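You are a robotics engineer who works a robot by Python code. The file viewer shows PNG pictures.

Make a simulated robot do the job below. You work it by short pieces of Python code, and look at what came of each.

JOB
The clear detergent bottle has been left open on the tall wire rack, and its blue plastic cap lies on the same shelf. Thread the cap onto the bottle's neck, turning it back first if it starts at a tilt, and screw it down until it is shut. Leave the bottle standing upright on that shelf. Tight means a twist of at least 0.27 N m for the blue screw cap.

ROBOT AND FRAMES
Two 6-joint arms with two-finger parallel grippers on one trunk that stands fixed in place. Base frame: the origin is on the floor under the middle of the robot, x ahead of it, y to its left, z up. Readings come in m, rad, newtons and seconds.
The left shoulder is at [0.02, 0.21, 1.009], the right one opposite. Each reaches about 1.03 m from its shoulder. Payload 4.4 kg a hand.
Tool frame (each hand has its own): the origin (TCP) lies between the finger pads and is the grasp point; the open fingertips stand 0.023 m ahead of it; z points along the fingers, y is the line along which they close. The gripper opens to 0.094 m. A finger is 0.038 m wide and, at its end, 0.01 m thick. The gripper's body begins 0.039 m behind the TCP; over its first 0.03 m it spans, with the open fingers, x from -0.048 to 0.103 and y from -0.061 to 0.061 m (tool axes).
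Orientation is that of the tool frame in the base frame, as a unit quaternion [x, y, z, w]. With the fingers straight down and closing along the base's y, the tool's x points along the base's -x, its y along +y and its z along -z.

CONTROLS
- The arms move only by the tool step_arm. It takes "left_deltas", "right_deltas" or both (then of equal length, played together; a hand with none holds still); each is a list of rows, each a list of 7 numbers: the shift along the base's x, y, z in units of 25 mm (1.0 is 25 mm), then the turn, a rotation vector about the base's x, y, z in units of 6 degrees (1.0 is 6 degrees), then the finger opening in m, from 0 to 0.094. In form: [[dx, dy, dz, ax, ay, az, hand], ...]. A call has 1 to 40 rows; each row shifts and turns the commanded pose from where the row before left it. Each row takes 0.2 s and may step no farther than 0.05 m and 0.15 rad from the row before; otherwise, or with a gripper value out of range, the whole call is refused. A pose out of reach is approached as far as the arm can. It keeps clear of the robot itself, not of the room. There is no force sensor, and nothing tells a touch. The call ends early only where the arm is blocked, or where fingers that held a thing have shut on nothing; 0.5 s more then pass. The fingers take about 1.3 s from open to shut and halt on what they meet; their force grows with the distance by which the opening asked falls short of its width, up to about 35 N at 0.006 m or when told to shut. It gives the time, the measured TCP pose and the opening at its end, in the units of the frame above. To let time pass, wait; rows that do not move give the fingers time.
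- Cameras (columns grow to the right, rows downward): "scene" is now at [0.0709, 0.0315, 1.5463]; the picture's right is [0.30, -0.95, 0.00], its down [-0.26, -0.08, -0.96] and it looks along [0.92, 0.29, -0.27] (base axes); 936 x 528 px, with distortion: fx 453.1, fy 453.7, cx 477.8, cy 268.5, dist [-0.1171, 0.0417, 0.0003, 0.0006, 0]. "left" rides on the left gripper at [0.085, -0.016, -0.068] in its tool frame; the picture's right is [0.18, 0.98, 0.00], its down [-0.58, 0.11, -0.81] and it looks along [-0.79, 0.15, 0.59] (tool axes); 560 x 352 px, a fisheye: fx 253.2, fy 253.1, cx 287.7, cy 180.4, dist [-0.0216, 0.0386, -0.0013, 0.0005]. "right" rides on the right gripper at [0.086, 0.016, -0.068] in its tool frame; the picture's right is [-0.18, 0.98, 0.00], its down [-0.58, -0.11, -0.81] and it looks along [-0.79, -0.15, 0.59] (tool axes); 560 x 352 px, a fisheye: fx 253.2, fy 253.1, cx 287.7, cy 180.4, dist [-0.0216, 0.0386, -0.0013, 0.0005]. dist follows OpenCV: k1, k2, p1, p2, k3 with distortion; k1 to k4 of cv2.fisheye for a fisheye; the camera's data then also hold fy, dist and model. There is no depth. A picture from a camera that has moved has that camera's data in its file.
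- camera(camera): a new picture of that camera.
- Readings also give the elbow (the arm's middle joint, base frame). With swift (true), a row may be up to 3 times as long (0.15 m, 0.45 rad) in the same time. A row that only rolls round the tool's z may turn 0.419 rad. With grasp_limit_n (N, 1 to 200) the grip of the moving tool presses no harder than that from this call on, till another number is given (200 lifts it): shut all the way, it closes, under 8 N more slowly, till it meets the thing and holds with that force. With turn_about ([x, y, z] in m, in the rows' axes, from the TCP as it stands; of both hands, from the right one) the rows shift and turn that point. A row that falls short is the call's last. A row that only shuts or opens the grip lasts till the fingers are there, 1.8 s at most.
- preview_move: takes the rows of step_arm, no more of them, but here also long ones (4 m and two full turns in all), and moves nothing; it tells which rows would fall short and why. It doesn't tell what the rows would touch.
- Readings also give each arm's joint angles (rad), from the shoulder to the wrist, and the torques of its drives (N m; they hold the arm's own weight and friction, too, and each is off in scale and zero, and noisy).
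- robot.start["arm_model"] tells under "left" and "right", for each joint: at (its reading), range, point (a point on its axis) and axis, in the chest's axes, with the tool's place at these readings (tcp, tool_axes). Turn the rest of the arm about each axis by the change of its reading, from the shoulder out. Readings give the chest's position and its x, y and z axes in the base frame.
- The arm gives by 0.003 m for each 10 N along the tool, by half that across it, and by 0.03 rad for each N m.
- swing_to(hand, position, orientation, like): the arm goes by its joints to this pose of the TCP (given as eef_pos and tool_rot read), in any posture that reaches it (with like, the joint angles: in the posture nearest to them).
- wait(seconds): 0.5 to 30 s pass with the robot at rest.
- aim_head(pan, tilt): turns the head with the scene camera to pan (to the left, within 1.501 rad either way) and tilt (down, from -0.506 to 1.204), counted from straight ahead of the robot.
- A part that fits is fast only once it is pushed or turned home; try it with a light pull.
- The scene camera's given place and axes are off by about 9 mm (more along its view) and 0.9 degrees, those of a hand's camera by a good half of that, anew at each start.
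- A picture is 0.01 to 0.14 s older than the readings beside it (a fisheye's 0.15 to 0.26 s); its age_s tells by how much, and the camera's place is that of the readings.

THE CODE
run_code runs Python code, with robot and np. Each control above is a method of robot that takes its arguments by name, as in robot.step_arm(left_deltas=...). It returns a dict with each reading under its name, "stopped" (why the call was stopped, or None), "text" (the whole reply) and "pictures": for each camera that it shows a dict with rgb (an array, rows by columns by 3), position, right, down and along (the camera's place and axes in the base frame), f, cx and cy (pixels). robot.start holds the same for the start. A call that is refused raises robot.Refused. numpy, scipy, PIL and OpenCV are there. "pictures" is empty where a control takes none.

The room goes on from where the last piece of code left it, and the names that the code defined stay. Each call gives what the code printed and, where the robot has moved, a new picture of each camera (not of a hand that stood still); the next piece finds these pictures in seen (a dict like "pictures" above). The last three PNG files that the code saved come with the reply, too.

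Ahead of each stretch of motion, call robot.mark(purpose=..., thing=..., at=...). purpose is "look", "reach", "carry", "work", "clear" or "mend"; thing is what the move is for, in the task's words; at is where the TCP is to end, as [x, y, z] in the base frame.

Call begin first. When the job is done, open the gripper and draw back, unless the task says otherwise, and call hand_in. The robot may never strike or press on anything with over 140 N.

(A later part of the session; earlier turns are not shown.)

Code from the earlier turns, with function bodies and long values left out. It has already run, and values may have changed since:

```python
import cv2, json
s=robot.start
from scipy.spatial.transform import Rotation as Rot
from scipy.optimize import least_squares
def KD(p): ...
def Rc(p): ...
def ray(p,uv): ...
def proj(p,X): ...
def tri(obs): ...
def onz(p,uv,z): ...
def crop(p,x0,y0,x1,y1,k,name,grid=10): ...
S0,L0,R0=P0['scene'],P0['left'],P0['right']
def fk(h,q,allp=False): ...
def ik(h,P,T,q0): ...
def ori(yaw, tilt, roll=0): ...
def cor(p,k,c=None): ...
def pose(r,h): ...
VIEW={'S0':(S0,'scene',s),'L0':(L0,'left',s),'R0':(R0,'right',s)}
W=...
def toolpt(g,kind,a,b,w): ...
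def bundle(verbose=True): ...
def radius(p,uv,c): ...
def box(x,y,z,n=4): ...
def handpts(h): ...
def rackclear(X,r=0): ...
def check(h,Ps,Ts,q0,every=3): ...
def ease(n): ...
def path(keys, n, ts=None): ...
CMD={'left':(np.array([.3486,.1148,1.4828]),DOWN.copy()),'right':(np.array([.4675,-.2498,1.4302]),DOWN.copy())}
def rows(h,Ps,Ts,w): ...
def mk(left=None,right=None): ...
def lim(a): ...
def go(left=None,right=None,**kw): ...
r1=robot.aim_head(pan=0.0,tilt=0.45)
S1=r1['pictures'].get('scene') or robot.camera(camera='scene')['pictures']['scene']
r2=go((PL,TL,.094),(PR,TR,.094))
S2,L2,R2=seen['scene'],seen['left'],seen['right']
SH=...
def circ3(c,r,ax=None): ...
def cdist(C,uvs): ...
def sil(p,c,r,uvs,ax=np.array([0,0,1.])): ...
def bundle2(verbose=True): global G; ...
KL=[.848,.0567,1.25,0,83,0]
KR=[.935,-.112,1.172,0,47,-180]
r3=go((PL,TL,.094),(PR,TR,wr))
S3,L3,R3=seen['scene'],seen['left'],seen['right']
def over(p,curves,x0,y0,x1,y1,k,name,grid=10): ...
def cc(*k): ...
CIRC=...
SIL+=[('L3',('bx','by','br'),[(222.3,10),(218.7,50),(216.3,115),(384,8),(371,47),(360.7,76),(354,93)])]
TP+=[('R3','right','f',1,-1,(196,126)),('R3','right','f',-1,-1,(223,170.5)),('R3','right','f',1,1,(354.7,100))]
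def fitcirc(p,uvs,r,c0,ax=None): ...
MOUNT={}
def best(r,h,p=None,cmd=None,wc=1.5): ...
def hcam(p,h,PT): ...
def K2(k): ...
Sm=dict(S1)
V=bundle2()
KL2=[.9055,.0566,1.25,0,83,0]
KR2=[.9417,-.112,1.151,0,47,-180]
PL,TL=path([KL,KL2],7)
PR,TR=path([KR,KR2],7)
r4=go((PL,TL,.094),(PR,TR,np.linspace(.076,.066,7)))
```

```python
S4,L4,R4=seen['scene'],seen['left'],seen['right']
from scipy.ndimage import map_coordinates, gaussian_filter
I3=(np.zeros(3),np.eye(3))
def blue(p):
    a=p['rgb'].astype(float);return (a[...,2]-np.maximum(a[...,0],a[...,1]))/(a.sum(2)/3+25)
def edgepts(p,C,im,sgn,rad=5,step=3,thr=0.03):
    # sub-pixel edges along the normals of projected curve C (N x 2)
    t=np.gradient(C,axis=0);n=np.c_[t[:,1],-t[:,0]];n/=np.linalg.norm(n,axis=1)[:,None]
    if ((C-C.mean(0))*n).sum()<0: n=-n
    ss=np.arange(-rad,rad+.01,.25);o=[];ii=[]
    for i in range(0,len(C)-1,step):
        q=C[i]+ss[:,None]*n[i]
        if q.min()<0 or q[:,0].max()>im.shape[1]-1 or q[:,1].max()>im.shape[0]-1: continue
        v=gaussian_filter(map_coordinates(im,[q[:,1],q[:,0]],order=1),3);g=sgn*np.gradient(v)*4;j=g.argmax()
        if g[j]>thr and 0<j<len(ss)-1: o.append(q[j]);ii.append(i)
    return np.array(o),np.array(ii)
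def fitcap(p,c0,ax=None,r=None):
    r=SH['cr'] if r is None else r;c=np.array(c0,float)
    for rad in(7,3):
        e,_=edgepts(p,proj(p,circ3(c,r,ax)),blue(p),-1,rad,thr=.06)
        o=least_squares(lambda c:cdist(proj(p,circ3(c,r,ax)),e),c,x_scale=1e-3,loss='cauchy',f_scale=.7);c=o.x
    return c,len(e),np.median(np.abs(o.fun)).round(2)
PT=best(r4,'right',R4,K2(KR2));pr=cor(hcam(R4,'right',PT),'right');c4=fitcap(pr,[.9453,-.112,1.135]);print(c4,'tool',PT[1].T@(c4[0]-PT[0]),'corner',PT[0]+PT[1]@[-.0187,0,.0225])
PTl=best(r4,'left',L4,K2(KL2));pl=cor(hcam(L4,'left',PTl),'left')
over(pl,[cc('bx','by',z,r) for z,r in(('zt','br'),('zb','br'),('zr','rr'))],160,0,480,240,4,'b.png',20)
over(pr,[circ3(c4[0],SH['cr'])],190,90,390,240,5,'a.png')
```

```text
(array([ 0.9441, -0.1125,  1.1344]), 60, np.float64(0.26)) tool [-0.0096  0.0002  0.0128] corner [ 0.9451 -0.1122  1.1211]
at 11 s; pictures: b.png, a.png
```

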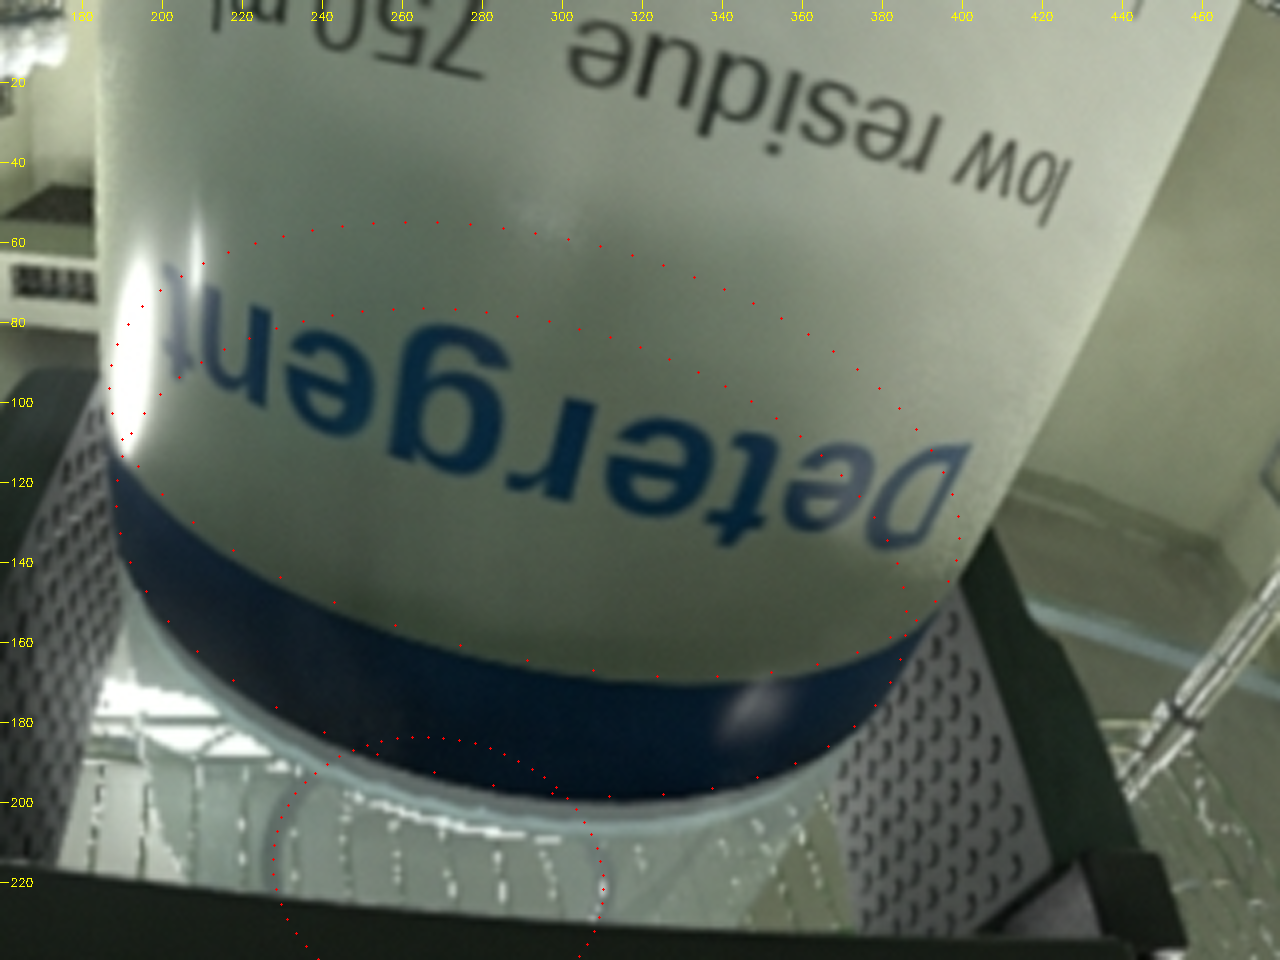

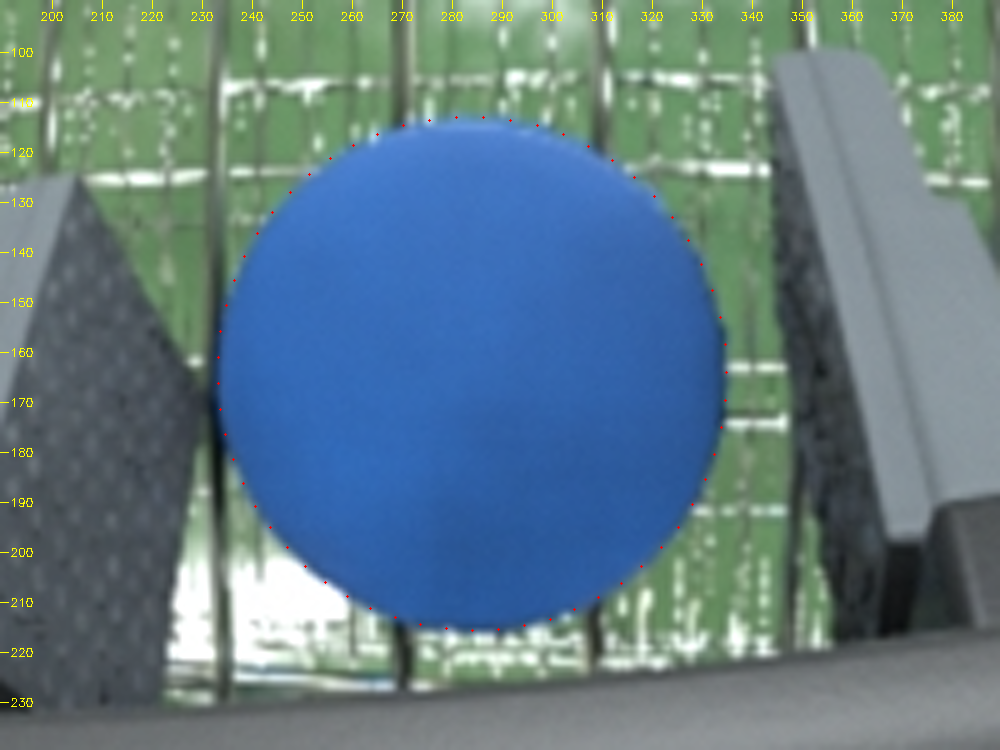

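```python
def still(h,n,w): return (np.array([CMD[h][0]]*n),[CMD[h][1]]*n,w)
robot.mark(purpose='reach',thing='detergent bottle (left hand) and blue cap (right hand)',at=KL2[:3])
r5=go(still('left',1,0.),still('right',1,0.))
```

```text
time: 12.1
left_eef_pos: [0.9052, 0.055, 1.2502]
left_tool_rot: [0.001, 0.748, 0.001, 0.663]
left_width: 0.0826
left_joint angles: [-0.246, 0.838, 0.0, 1.201, -2.429, 0.445, 2.157]
left_joint torques: [-12.48, -36.89, 0.3, -11.67, 0.12, 0.62, 0.05]
left_elbow: [0.3828, 0.2206, 1.307]
right_eef_pos: [0.942, -0.1127, 1.1499]
right_tool_rot: [0.917, 0.001, 0.4, -0.002]
right_width: 0.053
right_joint angles: [-0.293, 1.077, 0.0, 0.646, -0.677, 0.761, -2.662]
right_joint torques: [-18.16, -51.98, 0.04, -14.01, -1.73, -1.01, -0.08]
right_elbow: [0.4329, -0.1546, 1.2258]
left joints allow a turn about the tool's z of: [4.363, -0.698]
right joints allow a turn about the tool's z of: [5.585, -0.349]
chest position: [0.0004, 0.0, 1.0087]
chest axes: [[1.0, 0.0, 0.0], [0.0, 1.0, 0.0], [0.0, 0.0, 1.0]]
head pan, tilt: [-0.002, 0.452]
left meas-cmd mm [-0.3 -1.6  0.2] deg [ 0.16 -0.11 -0.01]
right meas-cmd mm [ 0.3 -0.7 -1.1] deg [ 0.16 -0.13  0.2 ]
at 12 s; pictures: scene, right, left
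```

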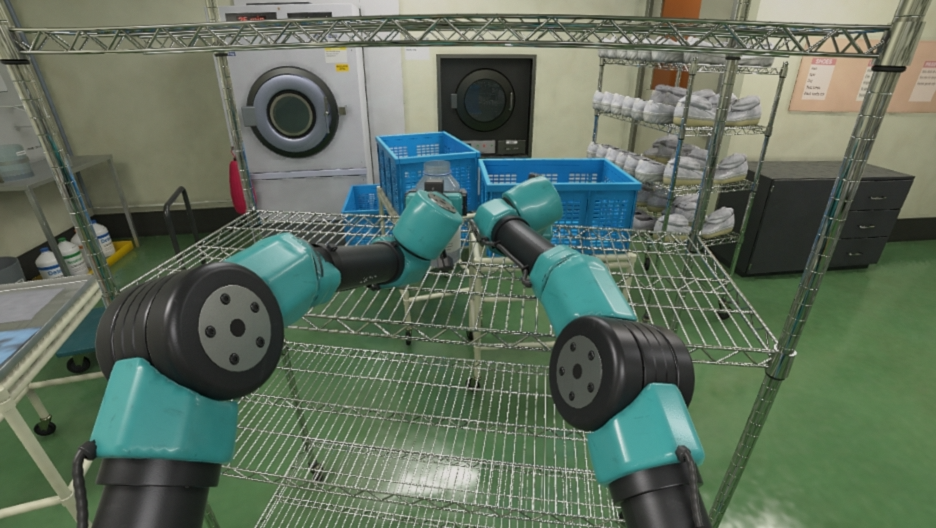

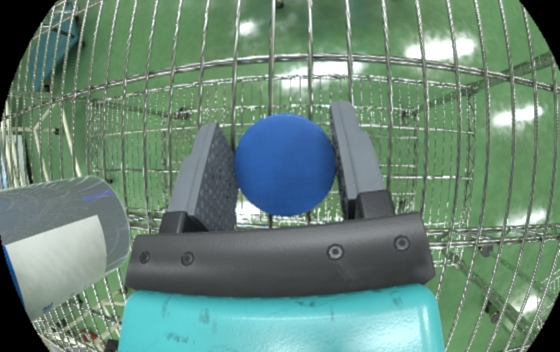

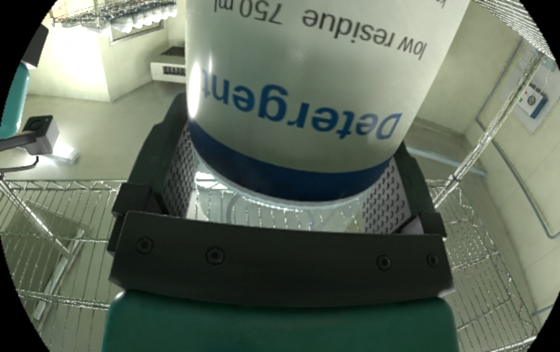

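```python
S5,L5,R5=seen['scene'],seen['left'],seen['right']
qL=np.array(r5['left_joint angles']);qR=np.array(r5['right_joint angles'])
for y in(0.0,0.05,-0.05):
  for yaw in(0,-10,-15):
    print('L',y,yaw,ik('left',np.array([.51,y,1.24]),ori(yaw,83),[-.5,.2,0,2.3,-2.6,.8,2.4]))
  for yaw in(30,45,55,65):
    print('R',y,yaw,ik('right',np.array([.52,y,1.33]),ori(yaw,47,-180),[-.77,.1,0,1.98,-.5,.54,-2.6]))
  for yaw in(30,45,55):
    print('Rtop',y,yaw,ik('right',np.array([.52,y,1.32]),ori(yaw,0,-180),[-.77,.4,0,1.4,-.25,1.5,-2.7]))
```

```text
L 0.0 0 (array([-0.6139,  0.2558,  0.    ,  2.3659, -2.373 ,  1.0582,  2.4343]), np.float64(5.96961507052543e-11))
L 0.0 -10 (array([-0.5263,  0.2147,  0.    ,  2.3631, -2.6196,  0.8885,  2.5179]), np.float64(1.6998033385096034e-10))
L 0.0 -15 (array([-0.4803,  0.1984,  0.    ,  2.3494, -2.7628,  0.8022,  2.5839]), np.float64(3.990852565511204e-08))
R 0.0 30 (array([-0.7523,  0.1506,  0.    ,  1.8871, -0.6736,  0.6011, -2.5738]), np.float64(1.0935843188994339e-12))
R 0.0 45 (array([-0.7303,  0.1508,  0.    ,  1.8316, -0.3846,  0.5802, -3.002 ]), np.float64(0.011983126580726824))
R 0.0 55 (array([-0.7433,  0.1405,  0.    ,  1.8763, -0.4396,  0.5256, -3.002 ]), np.float64(0.04296940984579653))
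R 0.0 65 (array([-0.7507,  0.1288,  0.    ,  1.9316, -0.5103,  0.45  , -3.002 ]), np.float64(0.07332150711244513))
Rtop 0.0 30 (array([-0.74  ,  0.4497,  0.    ,  1.3233, -0.2563,  1.6086, -2.9038]), np.float64(6.730029630053582e-08))
Rtop 0.0 45 (array([-0.7644,  0.435 ,  0.    ,  1.3687, -0.2931,  1.5762, -3.002 ]), np.float64(0.029622041351946373))
Rtop 0.0 55 (array([-0.792 ,  0.4141,  0.    ,  1.4314, -0.3443,  1.5258, -3.002 ]), np.float64(0.06073645674216951))
L 0.05 0 (array([-0.5031,  0.1771,  0.    ,  2.4104, -2.4805,  0.9953,  2.4582]), np.float64(7.316325380669139e-10))
L 0.05 -10 (array([-0.4074,  0.1388,  0.    ,  2.3918, -2.7522,  0.8173,  2.5689]), np.float64(2.5327458904110305e-10))
L 0.05 -15 (array([-0.3752,  0.125 ,  0.    ,  2.3723, -2.8623,  0.7349,  2.6226]), np.float64(0.004288872716831203))
R 0.05 30 (array([-0.8141,  0.2197,  0.    ,  1.8486, -0.7335,  0.6132, -2.4659]), np.float64(6.53589633075887e-11))
R 0.05 45 (array([-0.7816,  0.2209,  0.    ,  1.7686, -0.3559,  0.5912, -3.002 ]), np.float64(0.002133515181172234))
R 0.05 55 (array([-0.7946,  0.2103,  0.    ,  1.8124, -0.408 ,  0.5383, -3.002 ]), np.float64(0.033336133370898184))
R 0.05 65 (array([-0.803 ,  0.1982,  0.    ,  1.8668, -0.4749,  0.4655, -3.002 ]), np.float64(0.06391873381820505))
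Rtop 0.05 30 (array([-0.7941,  0.5232,  0.    ,  1.2432, -0.2432,  1.628 , -2.8539]), np.float64(9.031219510832513e-11))
Rtop 0.05 45 (array([-0.8095,  0.5125,  0.    ,  1.2747, -0.2657,  1.6052, -3.002 ]), np.float64(0.020843486943021235))
Rtop 0.05 55 (array([-0.8348,  0.4917,  0.    ,  1.3351, -0.3103,  1.557 , -3.002 ]), np.float64(0.052442918346756635))
L -0.05 0 (array([-0.7096,  0.3364,  0.    ,  2.305 , -2.28  ,  1.1058,  2.4143]), np.float64(7.534582241470185e-10))
L -0.05 -10 (array([-0.6306,  0.2936,  0.    ,  2.3155, -2.5087,  0.9444,  2.482 ]), np.float64(6.3066231919252845e-12))
L -0.05 -15 (array([-0.5879,  0.2758,  0.    ,  2.3097, -2.6389,  0.8612,  2.5341]), np.float64(1.2897002112304971e-11))
R -0.05 30 (array([-0.6835,  0.0884,  0.    ,  1.9081, -0.5944,  0.5975, -2.7057]), np.float64(4.8122191915300084e-14))
R -0.05 45 (array([-0.6748,  0.0861,  0.    ,  1.8848, -0.416 ,  0.5713, -3.002 ]), np.float64(0.023032826009976005))
R -0.05 55 (array([-0.6875,  0.0758,  0.    ,  1.9307, -0.4738,  0.5143, -3.002 ]), np.float64(0.05381401558262101))
R -0.05 65 (array([-0.6933,  0.0646,  0.    ,  1.9873, -0.5488,  0.4348, -3.002 ]), np.float64(0.08394399546651005))
Rtop -0.05 30 (array([-0.6804,  0.3844,  0.    ,  1.3848, -0.27  ,  1.597 , -2.9612]), np.float64(2.565112760678295e-07))
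Rtop -0.05 45 (array([-0.716 ,  0.3647,  0.    ,  1.4476, -0.3247,  1.5529, -3.002 ]), np.float64(0.039559470974564484))
Rtop -0.05 55 (array([-0.7457,  0.343 ,  0.    ,  1.514 , -0.3823,  1.4991, -3.002 ]), np.float64(0.07017290147719107))
at 12 s; pictures: none, as the robot has not moved
```

```python
N=28
KL3=[.505,.002,1.247,-13,83,0]
PL,TL=path([KL2,[.900,.0566,1.273,0,83,0],[.73,.035,1.277,-4,83,0],[.58,.012,1.272,-10,83,0],KL3],N,[0,.14,.5,.8,1])
u=np.array([np.cos(np.radians(33)),np.sin(np.radians(33))])
KR3=[*(np.array([.516,0])-.063*u),1.362,33,47,-180]
PR,TR=path([KR2,[.932,-.114,1.177,0,47,-180],[.73,-.15,1.245,8,47,-180],[.54,-.125,1.335,22,47,-180],KR3],N,[0,.12,.47,.78,1])
a=mk((PL,TL,0.),(PR,TR,0.));lim(a)
ql=check('left',PL,TL,qL);qr=check('right',PR,TR,qR)
from scipy.spatial.distance import cdist as CD
def handpts2(h):
    sy=-1 if h=='left' else 1
    return np.vstack([box((-.019,.019),(-.058,.058),(-.04,.023),7),box((-.028,.028),(-.058,.058),(-.11,-.039),7),box((-.048,0),(-.025,.025),(-.11,-.058),5),box((.06,.122),(sy*.016-.028,sy*.016+.028),(-.115,-.055),5)])
def body(h,q):
    P,T,pts=fk(h,q,True);X=P+handpts2(h)@T.T;A=np.linspace(pts[3],pts[5],10)
    return np.vstack([X,A,pts[5:7]]),np.r_[np.zeros(len(X)),[.05]*10,.08,.05]
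def mutual(a,b):
    A,ra=body('left',a);Bq,rb=body('right',b);return (CD(A,Bq)-ra[:,None]-rb[None]).min()
print(np.round([mutual(x,y) for x,y in zip(ql,qr)],3))
print(robot.preview_move(**a)['text'])
```

```text
left_deltas 28 max step 0.0278 rot 0.017
right_deltas 28 max step 0.0344 rot 0.038
0 [0.905 0.057 1.254] [-0.25  0.84  0.    1.19 -2.41  0.44  2.14] e 0.0 clr [0.166 0.019 0.472] elb [0.38 0.22 1.31]
3 [0.903 0.057 1.268] [-0.26  0.83  0.    1.18 -2.36  0.43  2.1 ] e 0.0 clr [0.153 0.034 0.471] elb [0.38 0.22 1.31]
6 [0.891 0.056 1.274] [-0.27  0.79  0.    1.23 -2.38  0.45  2.11] e 0.0 clr [0.146 0.04  0.468] elb [0.37 0.22 1.32]
9 [0.835 0.049 1.276] [-0.29  0.67  0.    1.45 -2.49  0.52  2.24] e 0.0 clr [0.149 0.042 0.456] elb [0.33 0.24 1.36]
12 [0.755 0.038 1.277] [-0.32  0.53  0.    1.71 -2.58  0.6   2.35] e 0.0 clr [0.169 0.043 0.446] elb [0.28 0.26 1.4 ]
15 [0.683 0.028 1.276] [-0.37  0.41  0.    1.91 -2.62  0.66  2.41] e 0.0 clr [0.179 0.075 0.433] elb [0.23 0.28 1.42]
18 [0.614 0.017 1.274] [-0.42  0.31  0.    2.08 -2.65  0.71  2.46] e 0.0 clr [0.209 0.136 0.414] elb [0.19 0.29 1.44]
21 [0.562 0.009 1.269] [-0.46  0.24  0.    2.21 -2.66  0.75  2.48] e 0.0 clr [0.235 0.155 0.406] elb [0.15 0.3  1.45]
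24 [0.526 0.005 1.257] [-0.49  0.2   0.    2.3  -2.67  0.79  2.52] e 0.0 clr [0.26  0.168 0.404] elb [0.14 0.3  1.45]
27 [0.505 0.002 1.247] [-0.51  0.19  0.    2.36 -2.69  0.82  2.54] e 0.0 clr [0.278 0.176 0.405] elb [0.13 0.31 1.45]
0 [ 0.941 -0.112  1.155] [-0.3   1.08  0.    0.62 -0.67  0.78 -2.67] e 0.0 clr [0.17  0.005 0.262] elb [ 0.43 -0.15  1.22]
3 [ 0.936 -0.113  1.171] [-0.3   1.06  0.    0.62 -0.66  0.8  -2.68] e 0.0 clr [0.153 0.021 0.262] elb [ 0.43 -0.16  1.23]
6 [ 0.91  -0.119  1.191] [-0.31  0.94  0.    0.83 -0.72  0.73 -2.61] e 0.0 clr [0.133 0.042 0.249] elb [ 0.4  -0.18  1.28]
9 [ 0.836 -0.136  1.214] [-0.31  0.69  0.    1.27 -0.84  0.58 -2.46] e 0.0 clr [0.107 0.064 0.224] elb [ 0.33 -0.23  1.36]
12 [ 0.74  -0.15   1.241] [-0.34  0.45  0.    1.61 -0.9   0.5  -2.41] e 0.0 clr [0.088 0.092 0.218] elb [ 0.25 -0.27  1.42]
15 [ 0.651 -0.145  1.282] [-0.41  0.25  0.    1.78 -0.81  0.52 -2.5 ] e 0.0 clr [0.056 0.132 0.234] elb [ 0.16 -0.3   1.45]
18 [ 0.567 -0.132  1.323] [-0.52  0.09  0.    1.88 -0.68  0.59 -2.64] e 0.0 clr [0.058 0.182 0.258] elb [ 0.09 -0.33  1.46]
21 [ 0.514 -0.109  1.345] [-0.62  0.01  0.    1.91 -0.6   0.65 -2.71] e 0.0 clr [0.089 0.222 0.291] elb [ 0.06 -0.34  1.46]
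24 [ 0.48  -0.068  1.357] [-0.73 -0.    0.    1.93 -0.58  0.68 -2.7 ] e 0.0 clr [0.122 0.251 0.336] elb [ 0.05 -0.34  1.46]
27 [ 0.463 -0.034  1.362] [-0.8   0.01  0.    1.92 -0.57  0.69 -2.69] e 0.0 clr [0.143 0.266 0.367] elb [ 0.05 -0.34  1.46]
[0.028 0.028 0.028 0.027 0.027 0.028 0.029 0.033 0.039 0.046 0.053 0.061 0.067 0.065 0.06  0.054 0.047 0.041 0.036 0.033 0.028 0.022 0.02  0.024 0.017 0.021
 0.025 0.028]
every row is in reach
at 12 s; pictures: scene
```

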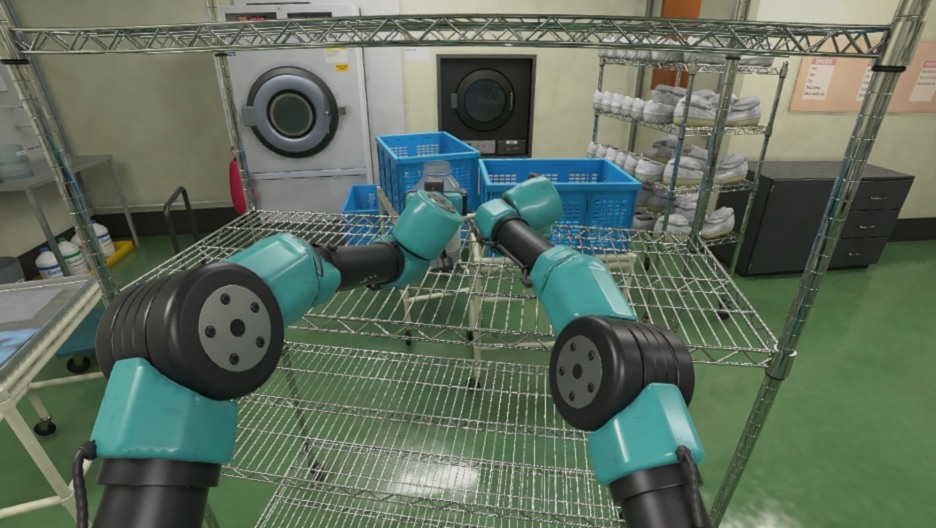

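```python
KLa=[.897,.056,1.274,0,83,0];KRa=[.925,-.118,1.182,0,47,-180]
PL,TL=path([KL2,[.9045,.0566,1.262,0,83,0],KLa],5);PR,TR=path([KR2,[.9395,-.1125,1.165,0,47,-180],KRa],5)
robot.mark(purpose='carry',thing='detergent bottle (left hand) and blue cap (right hand), out from under the upper shelf',at=KL3[:3])
r6=go((PL,TL,0.),(PR,TR,0.))
```

```text
time: 13.6
left_eef_pos: [0.8973, 0.0563, 1.2732]
left_tool_rot: [0.001, 0.75, 0.001, 0.662]
left_width: 0.0826
left_joint angles: [-0.265, 0.808, 0.0, 1.204, -2.354, 0.438, 2.086]
left_joint torques: [-14.25, -41.58, 0.24, -15.6, -0.3, 1.14, 0.08]
left_elbow: [0.3729, 0.2214, 1.3166]
right_eef_pos: [0.9243, -0.1184, 1.1815]
right_tool_rot: [0.917, 0.001, 0.4, -0.002]
right_width: 0.053
right_joint angles: [-0.304, 1.004, 0.0, 0.721, -0.686, 0.766, -2.649]
right_joint torques: [-17.49, -50.08, -0.02, -14.16, -1.7, -0.94, -0.09]
right_elbow: [0.4153, -0.1645, 1.2538]
left joints allow a turn about the tool's z of: [4.363, -0.873]
right joints allow a turn about the tool's z of: [5.585, -0.349]
chest position: [0.0005, 0.0, 1.0087]
chest axes: [[1.0, 0.0, -0.0001], [0.0, 1.0, 0.0], [0.0001, 0.0, 1.0]]
head pan, tilt: [-0.002, 0.452]
left meas-cmd mm [ 0.3  0.3 -0.8] deg [ 0.16  0.13 -0.01]
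right meas-cmd mm [-0.7 -0.4 -0.5] deg [ 0.16 -0.13  0.2 ]
at 14 s; pictures: scene, right, left
```

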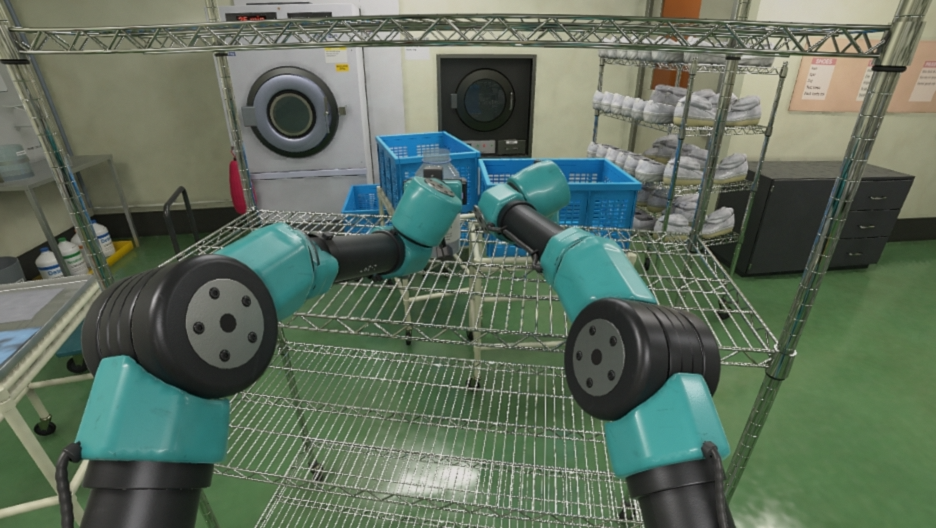

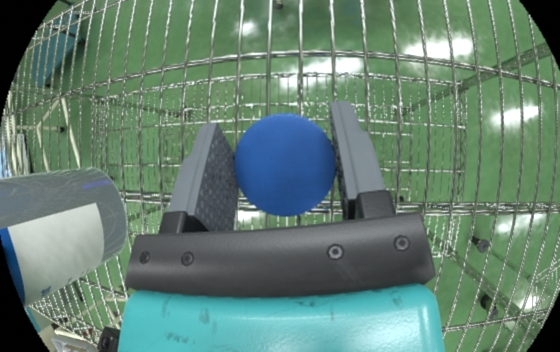

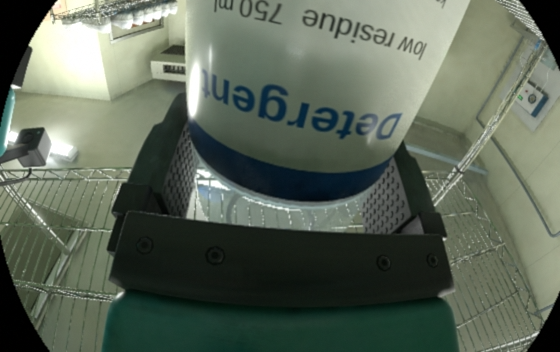

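```python
S6,L6,R6=seen['scene'],seen['left'],seen['right']
def flow(a,b,x0,y0,x1,y1):
    g=[cv2.cvtColor(p['rgb'],cv2.COLOR_RGB2GRAY) for p in(a,b)];m=np.zeros_like(g[0]);m[y0:y1,x0:x1]=1
    p0=cv2.goodFeaturesToTrack(g[0],40,.05,6,mask=m);p1,st,_=cv2.calcOpticalFlowPyrLK(g[0],g[1],p0,None,winSize=(15,15),maxLevel=1)
    return np.median((p1-p0)[st[:,0]==1,0],0).round(2)
print('label shift',flow(L5,L6,210,70,400,135),flow(L5,L6,210,0,420,55))
N=25
u=np.array([np.cos(np.radians(50)),np.sin(np.radians(50))])
KR3=[*(np.array([.516,0])-.07*u),1.364,33,47,-180]
PL,TL=path([KLa,[.73,.035,1.277,-4,83,0],[.58,.012,1.268,-10,83,0],KL3],N,[0,.41,.77,1])
PR,TR=path([KRa,[.73,-.16,1.25,8,47,-180],[.54,-.14,1.348,23,47,-180],KR3],N,[0,.39,.77,1])
ql=check('left',PL,TL,qL,30);qr=check('right',PR,TR,qR,2)
m=np.round([mutual(x,y) for x,y in zip(ql,qr)],3);print(m)
assert m.min()>.025
r7=go((PL,TL,0.),(PR,TR,0.))
```

```text
label shift [-0.   -0.03] [ 0.01 -0.02]
0 [0.889 0.055 1.274] [-0.27  0.79  0.    1.24 -2.38  0.45  2.12] e 0.0 clr [0.146 0.04  0.467] elb [0.37 0.22 1.32]
24 [0.505 0.002 1.247] [-0.51  0.19  0.    2.36 -2.69  0.82  2.54] e 0.0 clr [0.278 0.176 0.405] elb [0.13 0.31 1.45]
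0 [ 0.916 -0.122  1.185] [-0.3   0.96  0.    0.81 -0.72  0.73 -2.61] e 0.0 clr [0.14  0.035 0.248] elb [ 0.41 -0.18  1.27]
2 [ 0.889 -0.131  1.192] [-0.3   0.85  0.    1.01 -0.78  0.66 -2.53] e 0.0 clr [0.132 0.043 0.234] elb [ 0.38 -0.2   1.31]
4 [ 0.854 -0.142  1.203] [-0.3   0.73  0.    1.2  -0.83  0.6  -2.47] e 0.0 clr [0.117 0.054 0.222] elb [ 0.35 -0.22  1.34]
6 [ 0.812 -0.152  1.218] [-0.3   0.61  0.    1.38 -0.87  0.55 -2.44] e 0.0 clr [0.102 0.068 0.213] elb [ 0.31 -0.25  1.38]
8 [ 0.764 -0.158  1.236] [-0.32  0.5   0.    1.53 -0.87  0.52 -2.44] e 0.0 clr [0.089 0.086 0.209] elb [ 0.27 -0.27  1.4 ]
10 [ 0.714 -0.16   1.257] [-0.35  0.38  0.    1.66 -0.85  0.51 -2.47] e 0.0 clr [0.08  0.108 0.213] elb [ 0.22 -0.29  1.43]
12 [ 0.658 -0.157  1.287] [-0.4   0.26  0.    1.75 -0.77  0.53 -2.56] e 0.0 clr [0.05  0.137 0.222] elb [ 0.17 -0.3   1.44]
14 [ 0.603 -0.152  1.318] [-0.46  0.15  0.    1.8  -0.67  0.59 -2.67] e 0.0 clr [0.035 0.17  0.232] elb [ 0.12 -0.32  1.45]
16 [ 0.557 -0.144  1.342] [-0.53  0.06  0.    1.84 -0.58  0.64 -2.76] e 0.0 clr [0.051 0.202 0.248] elb [ 0.08 -0.34  1.46]
18 [ 0.523 -0.132  1.353] [-0.58  0.01  0.    1.87 -0.54  0.67 -2.81] e 0.0 clr [0.074 0.224 0.267] elb [ 0.06 -0.35  1.46]
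20 [ 0.498 -0.104  1.36 ] [-0.65 -0.01  0.    1.89 -0.53  0.69 -2.8 ] e 0.0 clr [0.099 0.241 0.298] elb [ 0.05 -0.35  1.46]
22 [ 0.481 -0.075  1.363] [-0.72 -0.01  0.    1.9  -0.53  0.7  -2.78] e 0.0 clr [0.119 0.254 0.327] elb [ 0.05 -0.35  1.46]
24 [ 0.471 -0.054  1.364] [-0.76 -0.    0.    1.91 -0.53  0.7  -2.76] e 0.0 clr [0.132 0.261 0.347] elb [ 0.05 -0.34  1.46]
[0.032 0.035 0.04  0.044 0.05  0.056 0.062 0.068 0.073 0.077 0.073 0.069 0.064 0.059 0.057 0.054 0.052 0.051 0.046 0.04  0.039 0.037 0.031 0.03  0.032]
time: 19.0
left_eef_pos: [0.5043, 0.0034, 1.2461]
left_tool_rot: [0.086, 0.743, -0.073, 0.66]
left_width: 0.0826
left_joint angles: [-0.506, 0.187, 0.0, 2.363, -2.688, 0.833, 2.536]
left_joint torques: [-6.93, -17.28, 0.28, -13.03, -0.33, 1.98, 0.07]
left_elbow: [0.1311, 0.3078, 1.4558]
right_eef_pos: [0.4707, -0.0527, 1.3645]
right_tool_rot: [0.879, 0.262, 0.383, -0.114]
right_width: 0.053
right_joint angles: [-0.763, -0.002, 0.0, 1.911, -0.525, 0.693, -2.765]
right_joint torques: [-3.93, -9.24, 0.04, -14.29, -1.76, -1.03, -0.03]
right_elbow: [0.0493, -0.3459, 1.4582]
left joints allow a turn about the tool's z of: [5.411, -0.349]
right joints allow a turn about the tool's z of: [5.76, -0.175]
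chest position: [0.0005, 0.0, 1.0087]
chest axes: [[1.0, 0.0, -0.0001], [0.0, 1.0, 0.0], [0.0001, 0.0, 1.0]]
head pan, tilt: [-0.002, 0.452]
left meas-cmd mm [-0.7  1.4 -0.9] deg [ 0.24 -0.26  0.05]
right meas-cmd mm [-0.3  0.9  0.5] deg [ 0.03 -0.08  0.19]
at 19 s; pictures: scene, right, left
```

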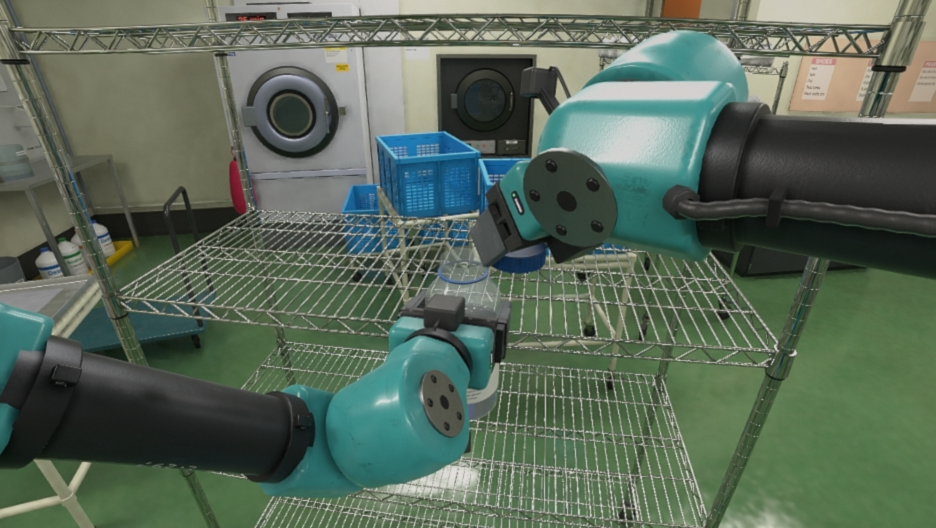

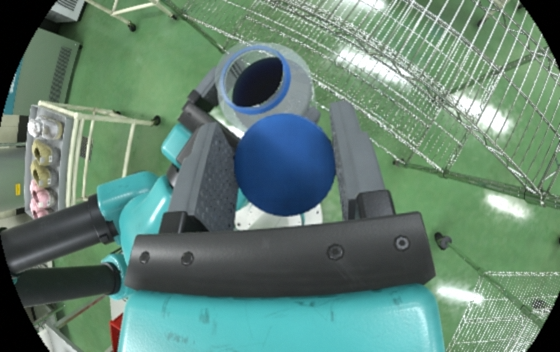

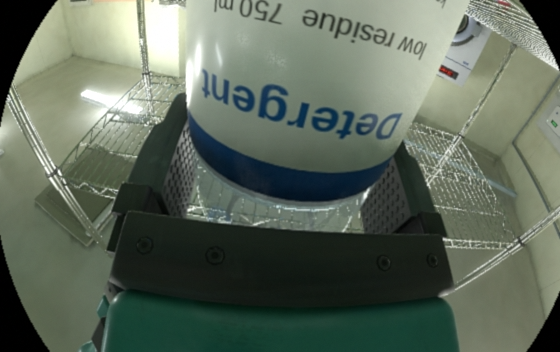

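```python
S7,L7,R7=seen['scene'],seen['left'],seen['right']
print('label shift',flow(L5,L7,210,70,400,135),flow(L5,L7,210,0,420,55))
# things in their hands' frames
PTl5=best(r5,'left',L5,K2(KL2));PTr5=best(r5,'right',R5,K2(KR2))
bL=PTl5[1].T@(np.array([SH['bx'],SH['by'],SH['zr']])-PTl5[0]);print('ring in left tool',bL);bL[1]=0;axL=PTl5[1].T@[0,0,1.];axL[1]=0
axR=PTr5[1].T@[0,0,1.];axR[1]=0
def captool(p): return fitcap(cor(hcam(p,'right',I3),'right'),[-.0096,0,.0128],axR)
for p in(R4,R5,R6,R7): print(captool(p))
cR=captool(R7)[0]
PTl=best(r7,'left',L7,K2(KL3));PTr=best(r7,'right',R7,K2(KR3))
ring=PTl[0]+PTl[1]@bL;ax=PTl[1]@axL;cap=PTr[0]+PTr[1]@cR;axc=PTr[1]@axR
print('ring',ring,ax,'cap',cap,axc)
def botcurves(ring,ax): return [circ3(ring,SH['rr'],ax),circ3(ring+ax*(SH['zn']-SH['zr']),SH['nr'],ax),circ3(ring+ax*(1.276-SH['zr']),SH['br'],ax),circ3(ring+ax*(SH['zl']-SH['zr']),SH['br'],ax)]
def capcurves(c,a): return [circ3(c,SH['cr'],a),circ3(c-a*.016,SH['cr'],a)]
pr=cor(hcam(R7,'right',PTr),'right');ps=cor(S7,'scene')
over(pr,botcurves(ring,ax)+capcurves(cap,axc)[:1],205,30,335,150,9,'a.png')
over(ps,botcurves(ring,ax)+capcurves(cap,axc),410,215,570,335,8,'b.png')
```

```text
label shift [ 0.02 -0.2 ] [ 0.03 -0.11]
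ring in left tool [-0.0513  0.0008  0.0053]
(array([-0.0096,  0.0003,  0.0128]), 60, np.float64(0.27))
(array([-0.0095,  0.0006,  0.0128]), 60, np.float64(0.26))
(array([-0.0093,  0.0006,  0.0126]), 60, np.float64(0.22))
(array([-0.0104,  0.0003,  0.0134]), 60, np.float64(0.2))
ring [ 0.516  -0.0002  1.2968] [-0.0017 -0.0023  1.    ] cap [ 0.4732 -0.0524  1.347 ] [0.0001 0.     1.    ]
at 19 s; pictures: a.png, b.png
```

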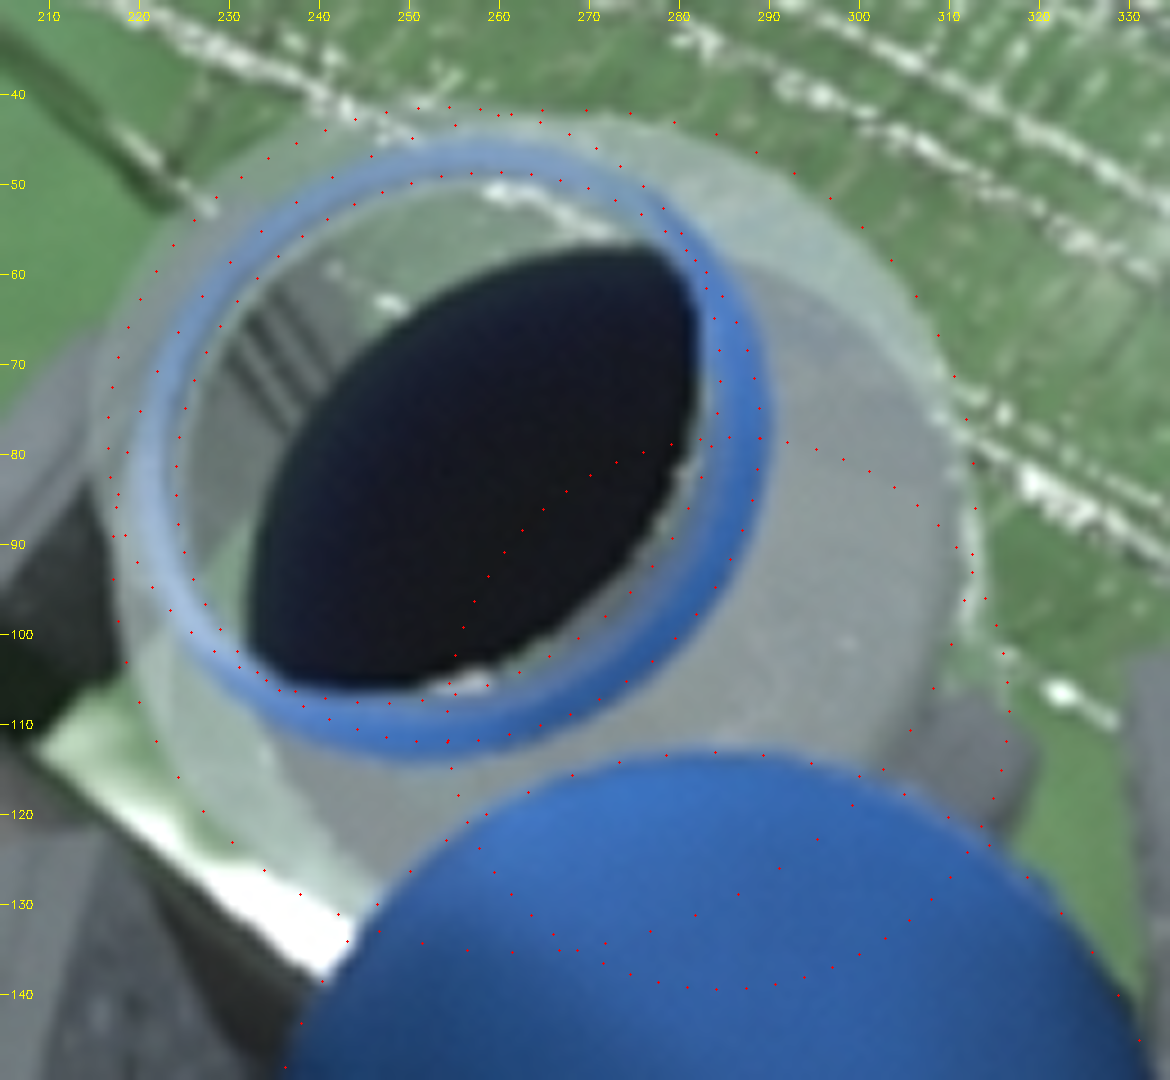

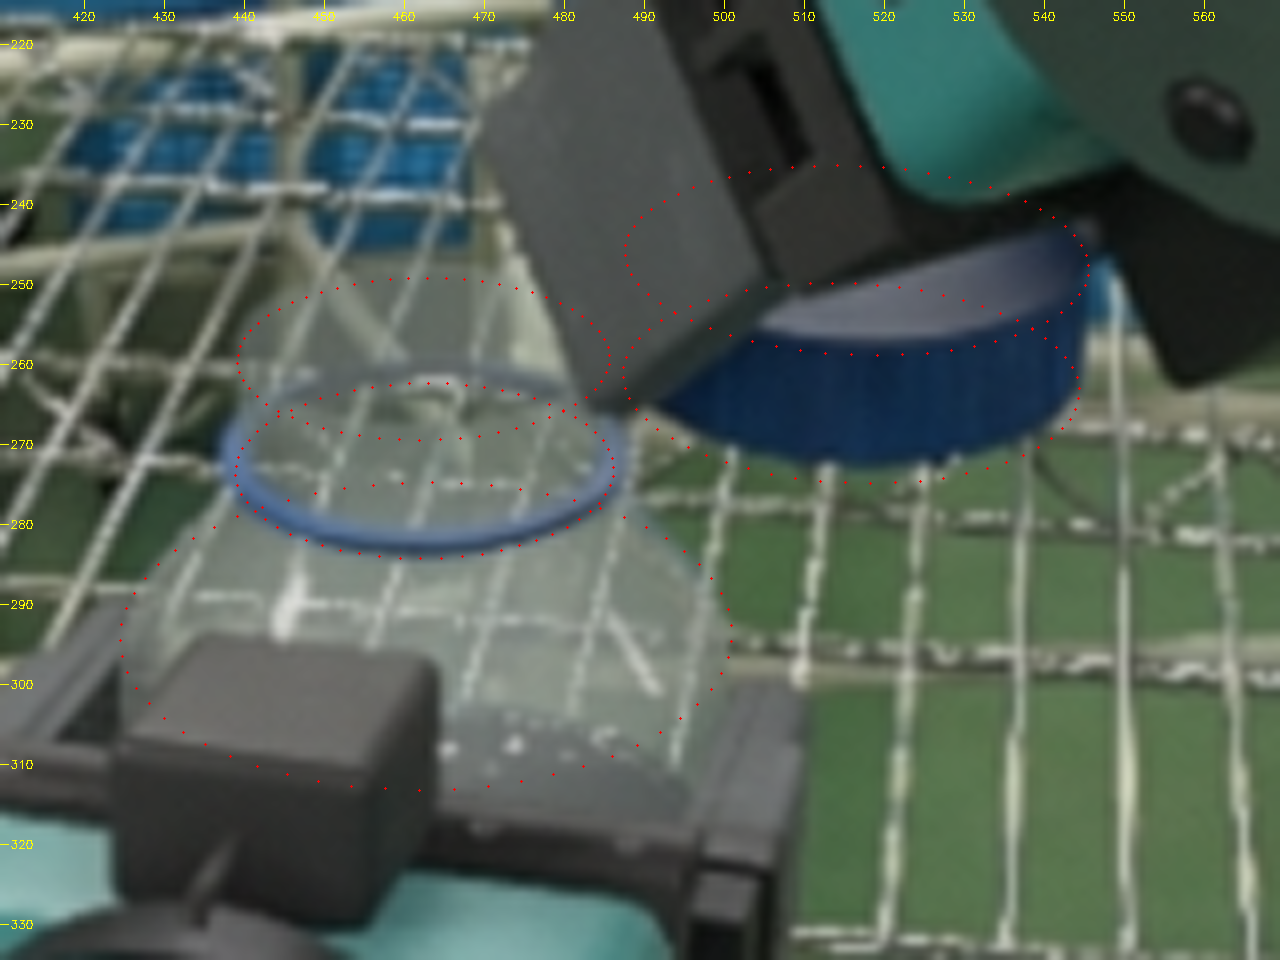

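```python
e=[(258,44.3),(245,47),(232,55.5),(223,67.5),(219.3,80),(220.7,93),(227,104.5),(238,112),(251,114.4),(265,111.5),(278,103),(287,91),(290.7,77),(288.5,64),(281,53),(270,46.3)]
o=least_squares(lambda x:cdist(proj(pr,circ3([x[0],x[1],ring[2]],x[2],ax)),e),[ring[0],ring[1],.027],x_scale=1e-3);print(o.x,o.fun.std())
es=[(437,271),(441,278),(450,282.3),(462,284),(475,282.3),(484,277.7),(488.3,271.5),(463,259.8),(450,261.3),(477,262)]
o2=least_squares(lambda x:cdist(proj(ps,circ3([ring[0],x[0],x[1]],x[2],ax)),es),[ring[1],ring[2],.027],x_scale=1e-3);print('scene ring y,z,r',o2.x)
ec=[(506,255.3),(512,256.7),(520,257.2),(530,256),(540,252),(545,246.5)];eb=[(494,266.5),(502,270.7),(510,272.3),(518,272.8),(528,271.6),(538,268.2),(544.5,262)]
o3=least_squares(lambda x:np.r_[cdist(proj(ps,circ3([cap[0],x[0],x[1]],SH['cr'])),ec),cdist(proj(ps,circ3([cap[0],x[0],x[1]-x[2]],SH['cr'])),eb)],[cap[1],cap[2],.016],x_scale=1e-3);print('scene cap y,z,h',o3.x,o3.fun.round(1))
NK=np.r_[(o.x[:2]*2+ring[:2])/3,ring[2]+SH['zn']-SH['zr']];print('neck top',NK)
d=np.r_[NK[:2]-cap[:2],NK[2]+.004+.016-cap[2]]
KR4=[*(np.array(KR3[:3])+d+.5*(PTr[0]-KR3[:3])),33,47,-180];print(KR4)
PR,TR=path([KR3,[*(np.array(KR3[:3])+d*[.7,.7,.35]),33,47,-180],KR4],7)
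robot.mark(purpose='carry',thing='blue cap, onto the bottle neck',at=[float(x) for x in KR4[:3]])
r8=go(None,(PR,TR,0.))
```

```text
[0.5163 0.0015 0.028 ] 0.3376808894334739
scene ring y,z,r [-0.0002  1.2988  0.0275]
scene cap y,z,h [-0.052   1.3491  0.0156] [-0.3  0.2  0.4  0.1 -0.6 -0.3 -0.8  0.3  0.3  0.3 -0.  -0.3  0.4]
neck top [0.5162 0.0009 1.3134]
[np.float64(0.5138576647358009), np.float64(-0.00032836740219874955), np.float64(1.3502468830852854), 33, 47, -180]
time: 20.7
left_eef_pos: [0.5044, 0.0034, 1.246]
left_tool_rot: [0.086, 0.743, -0.073, 0.66]
left_width: 0.0826
left_joint angles: [-0.506, 0.187, 0.0, 2.363, -2.686, 0.833, 2.536]
left_joint torques: [-6.13, -17.19, 0.0, -13.0, -0.34, 1.83, 0.08]
left_elbow: [0.1311, 0.3078, 1.4558]
right_eef_pos: [0.5154, -0.0016, 1.3505]
right_tool_rot: [0.879, 0.261, 0.383, -0.114]
right_width: 0.053
right_joint angles: [-0.764, 0.14, 0.0, 1.829, -0.567, 0.644, -2.71]
right_joint torques: [-5.98, -15.64, 0.0, -14.54, -1.85, -1.11, -0.04]
right_elbow: [0.0952, -0.2979, 1.4608]
right joints allow a turn about the tool's z of: [5.585, -0.175]
chest position: [0.0005, 0.0, 1.0087]
chest axes: [[1.0, 0.0, -0.0001], [0.0, 1.0, 0.0], [0.0001, 0.0, 1.0]]
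head pan, tilt: [-0.002, 0.452]
left meas-cmd mm [-0.6  1.4 -1. ] deg [ 0.24 -0.26  0.05]
right meas-cmd mm [ 1.5 -1.3  0.3] deg [ 0.08 -0.07  0.09]
at 21 s; pictures: scene, right
```

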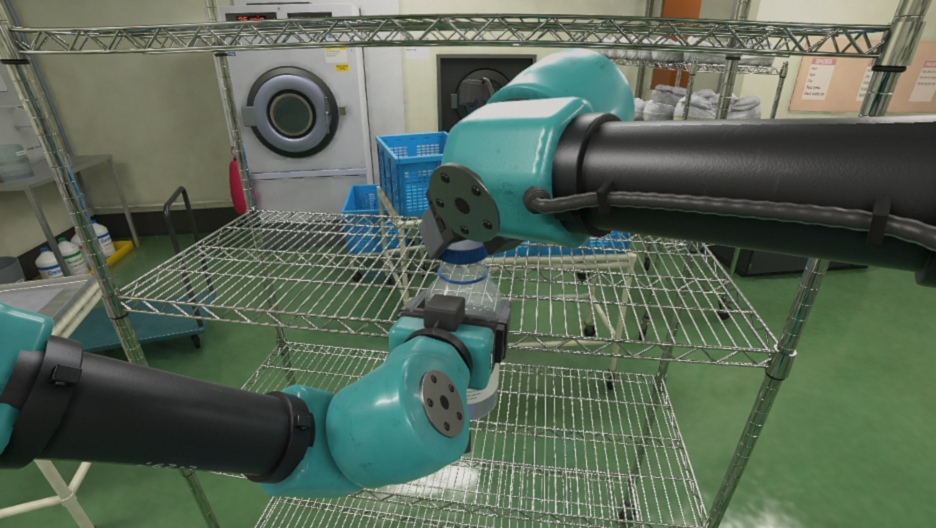

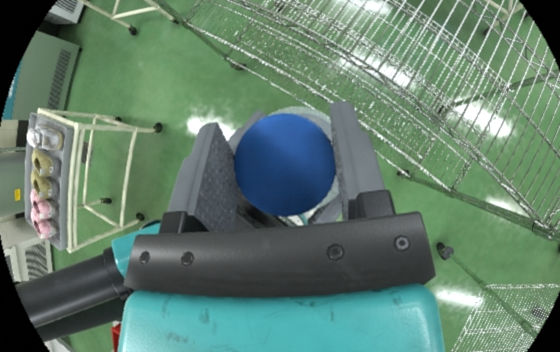

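```python
S8,R8=seen['scene'],seen['right'];L8=robot.camera(camera='left')['pictures']['left']
print(captool(R8));cR=captool(R8)[0]
PTr=best(r8,'right',R8,K2(KR4),.7);cap=PTr[0]+PTr[1]@cR;print('cap',cap,'neck',NK)
ring=np.r_[NK[:2],ring[2]]
pr=cor(hcam(R8,'right',PTr),'right');ps=cor(S8,'scene');ps['position']=ps['position']-[0,0,.002]
over(pr,botcurves(ring,ax)[2:3]+capcurves(cap,axc)[:1],215,90,355,235,8,'a.png')
over(ps,botcurves(ring,ax)[:2]+capcurves(cap,axc),415,215,515,300,12,'b.png')
pl=cor(hcam(L8,'left',PTl),'left')
over(pl,botcurves(ring,ax)[:1]+capcurves(cap,axc)[1:],205,170,335,240,9,'c.png')
```

```text
(array([-0.0102,  0.0003,  0.0132]), 60, np.float64(0.26))
cap [ 0.5171 -0.0002  1.3338] neck [0.5162 0.0009 1.3134]
at 21 s; pictures: a.png, b.png, c.png
```

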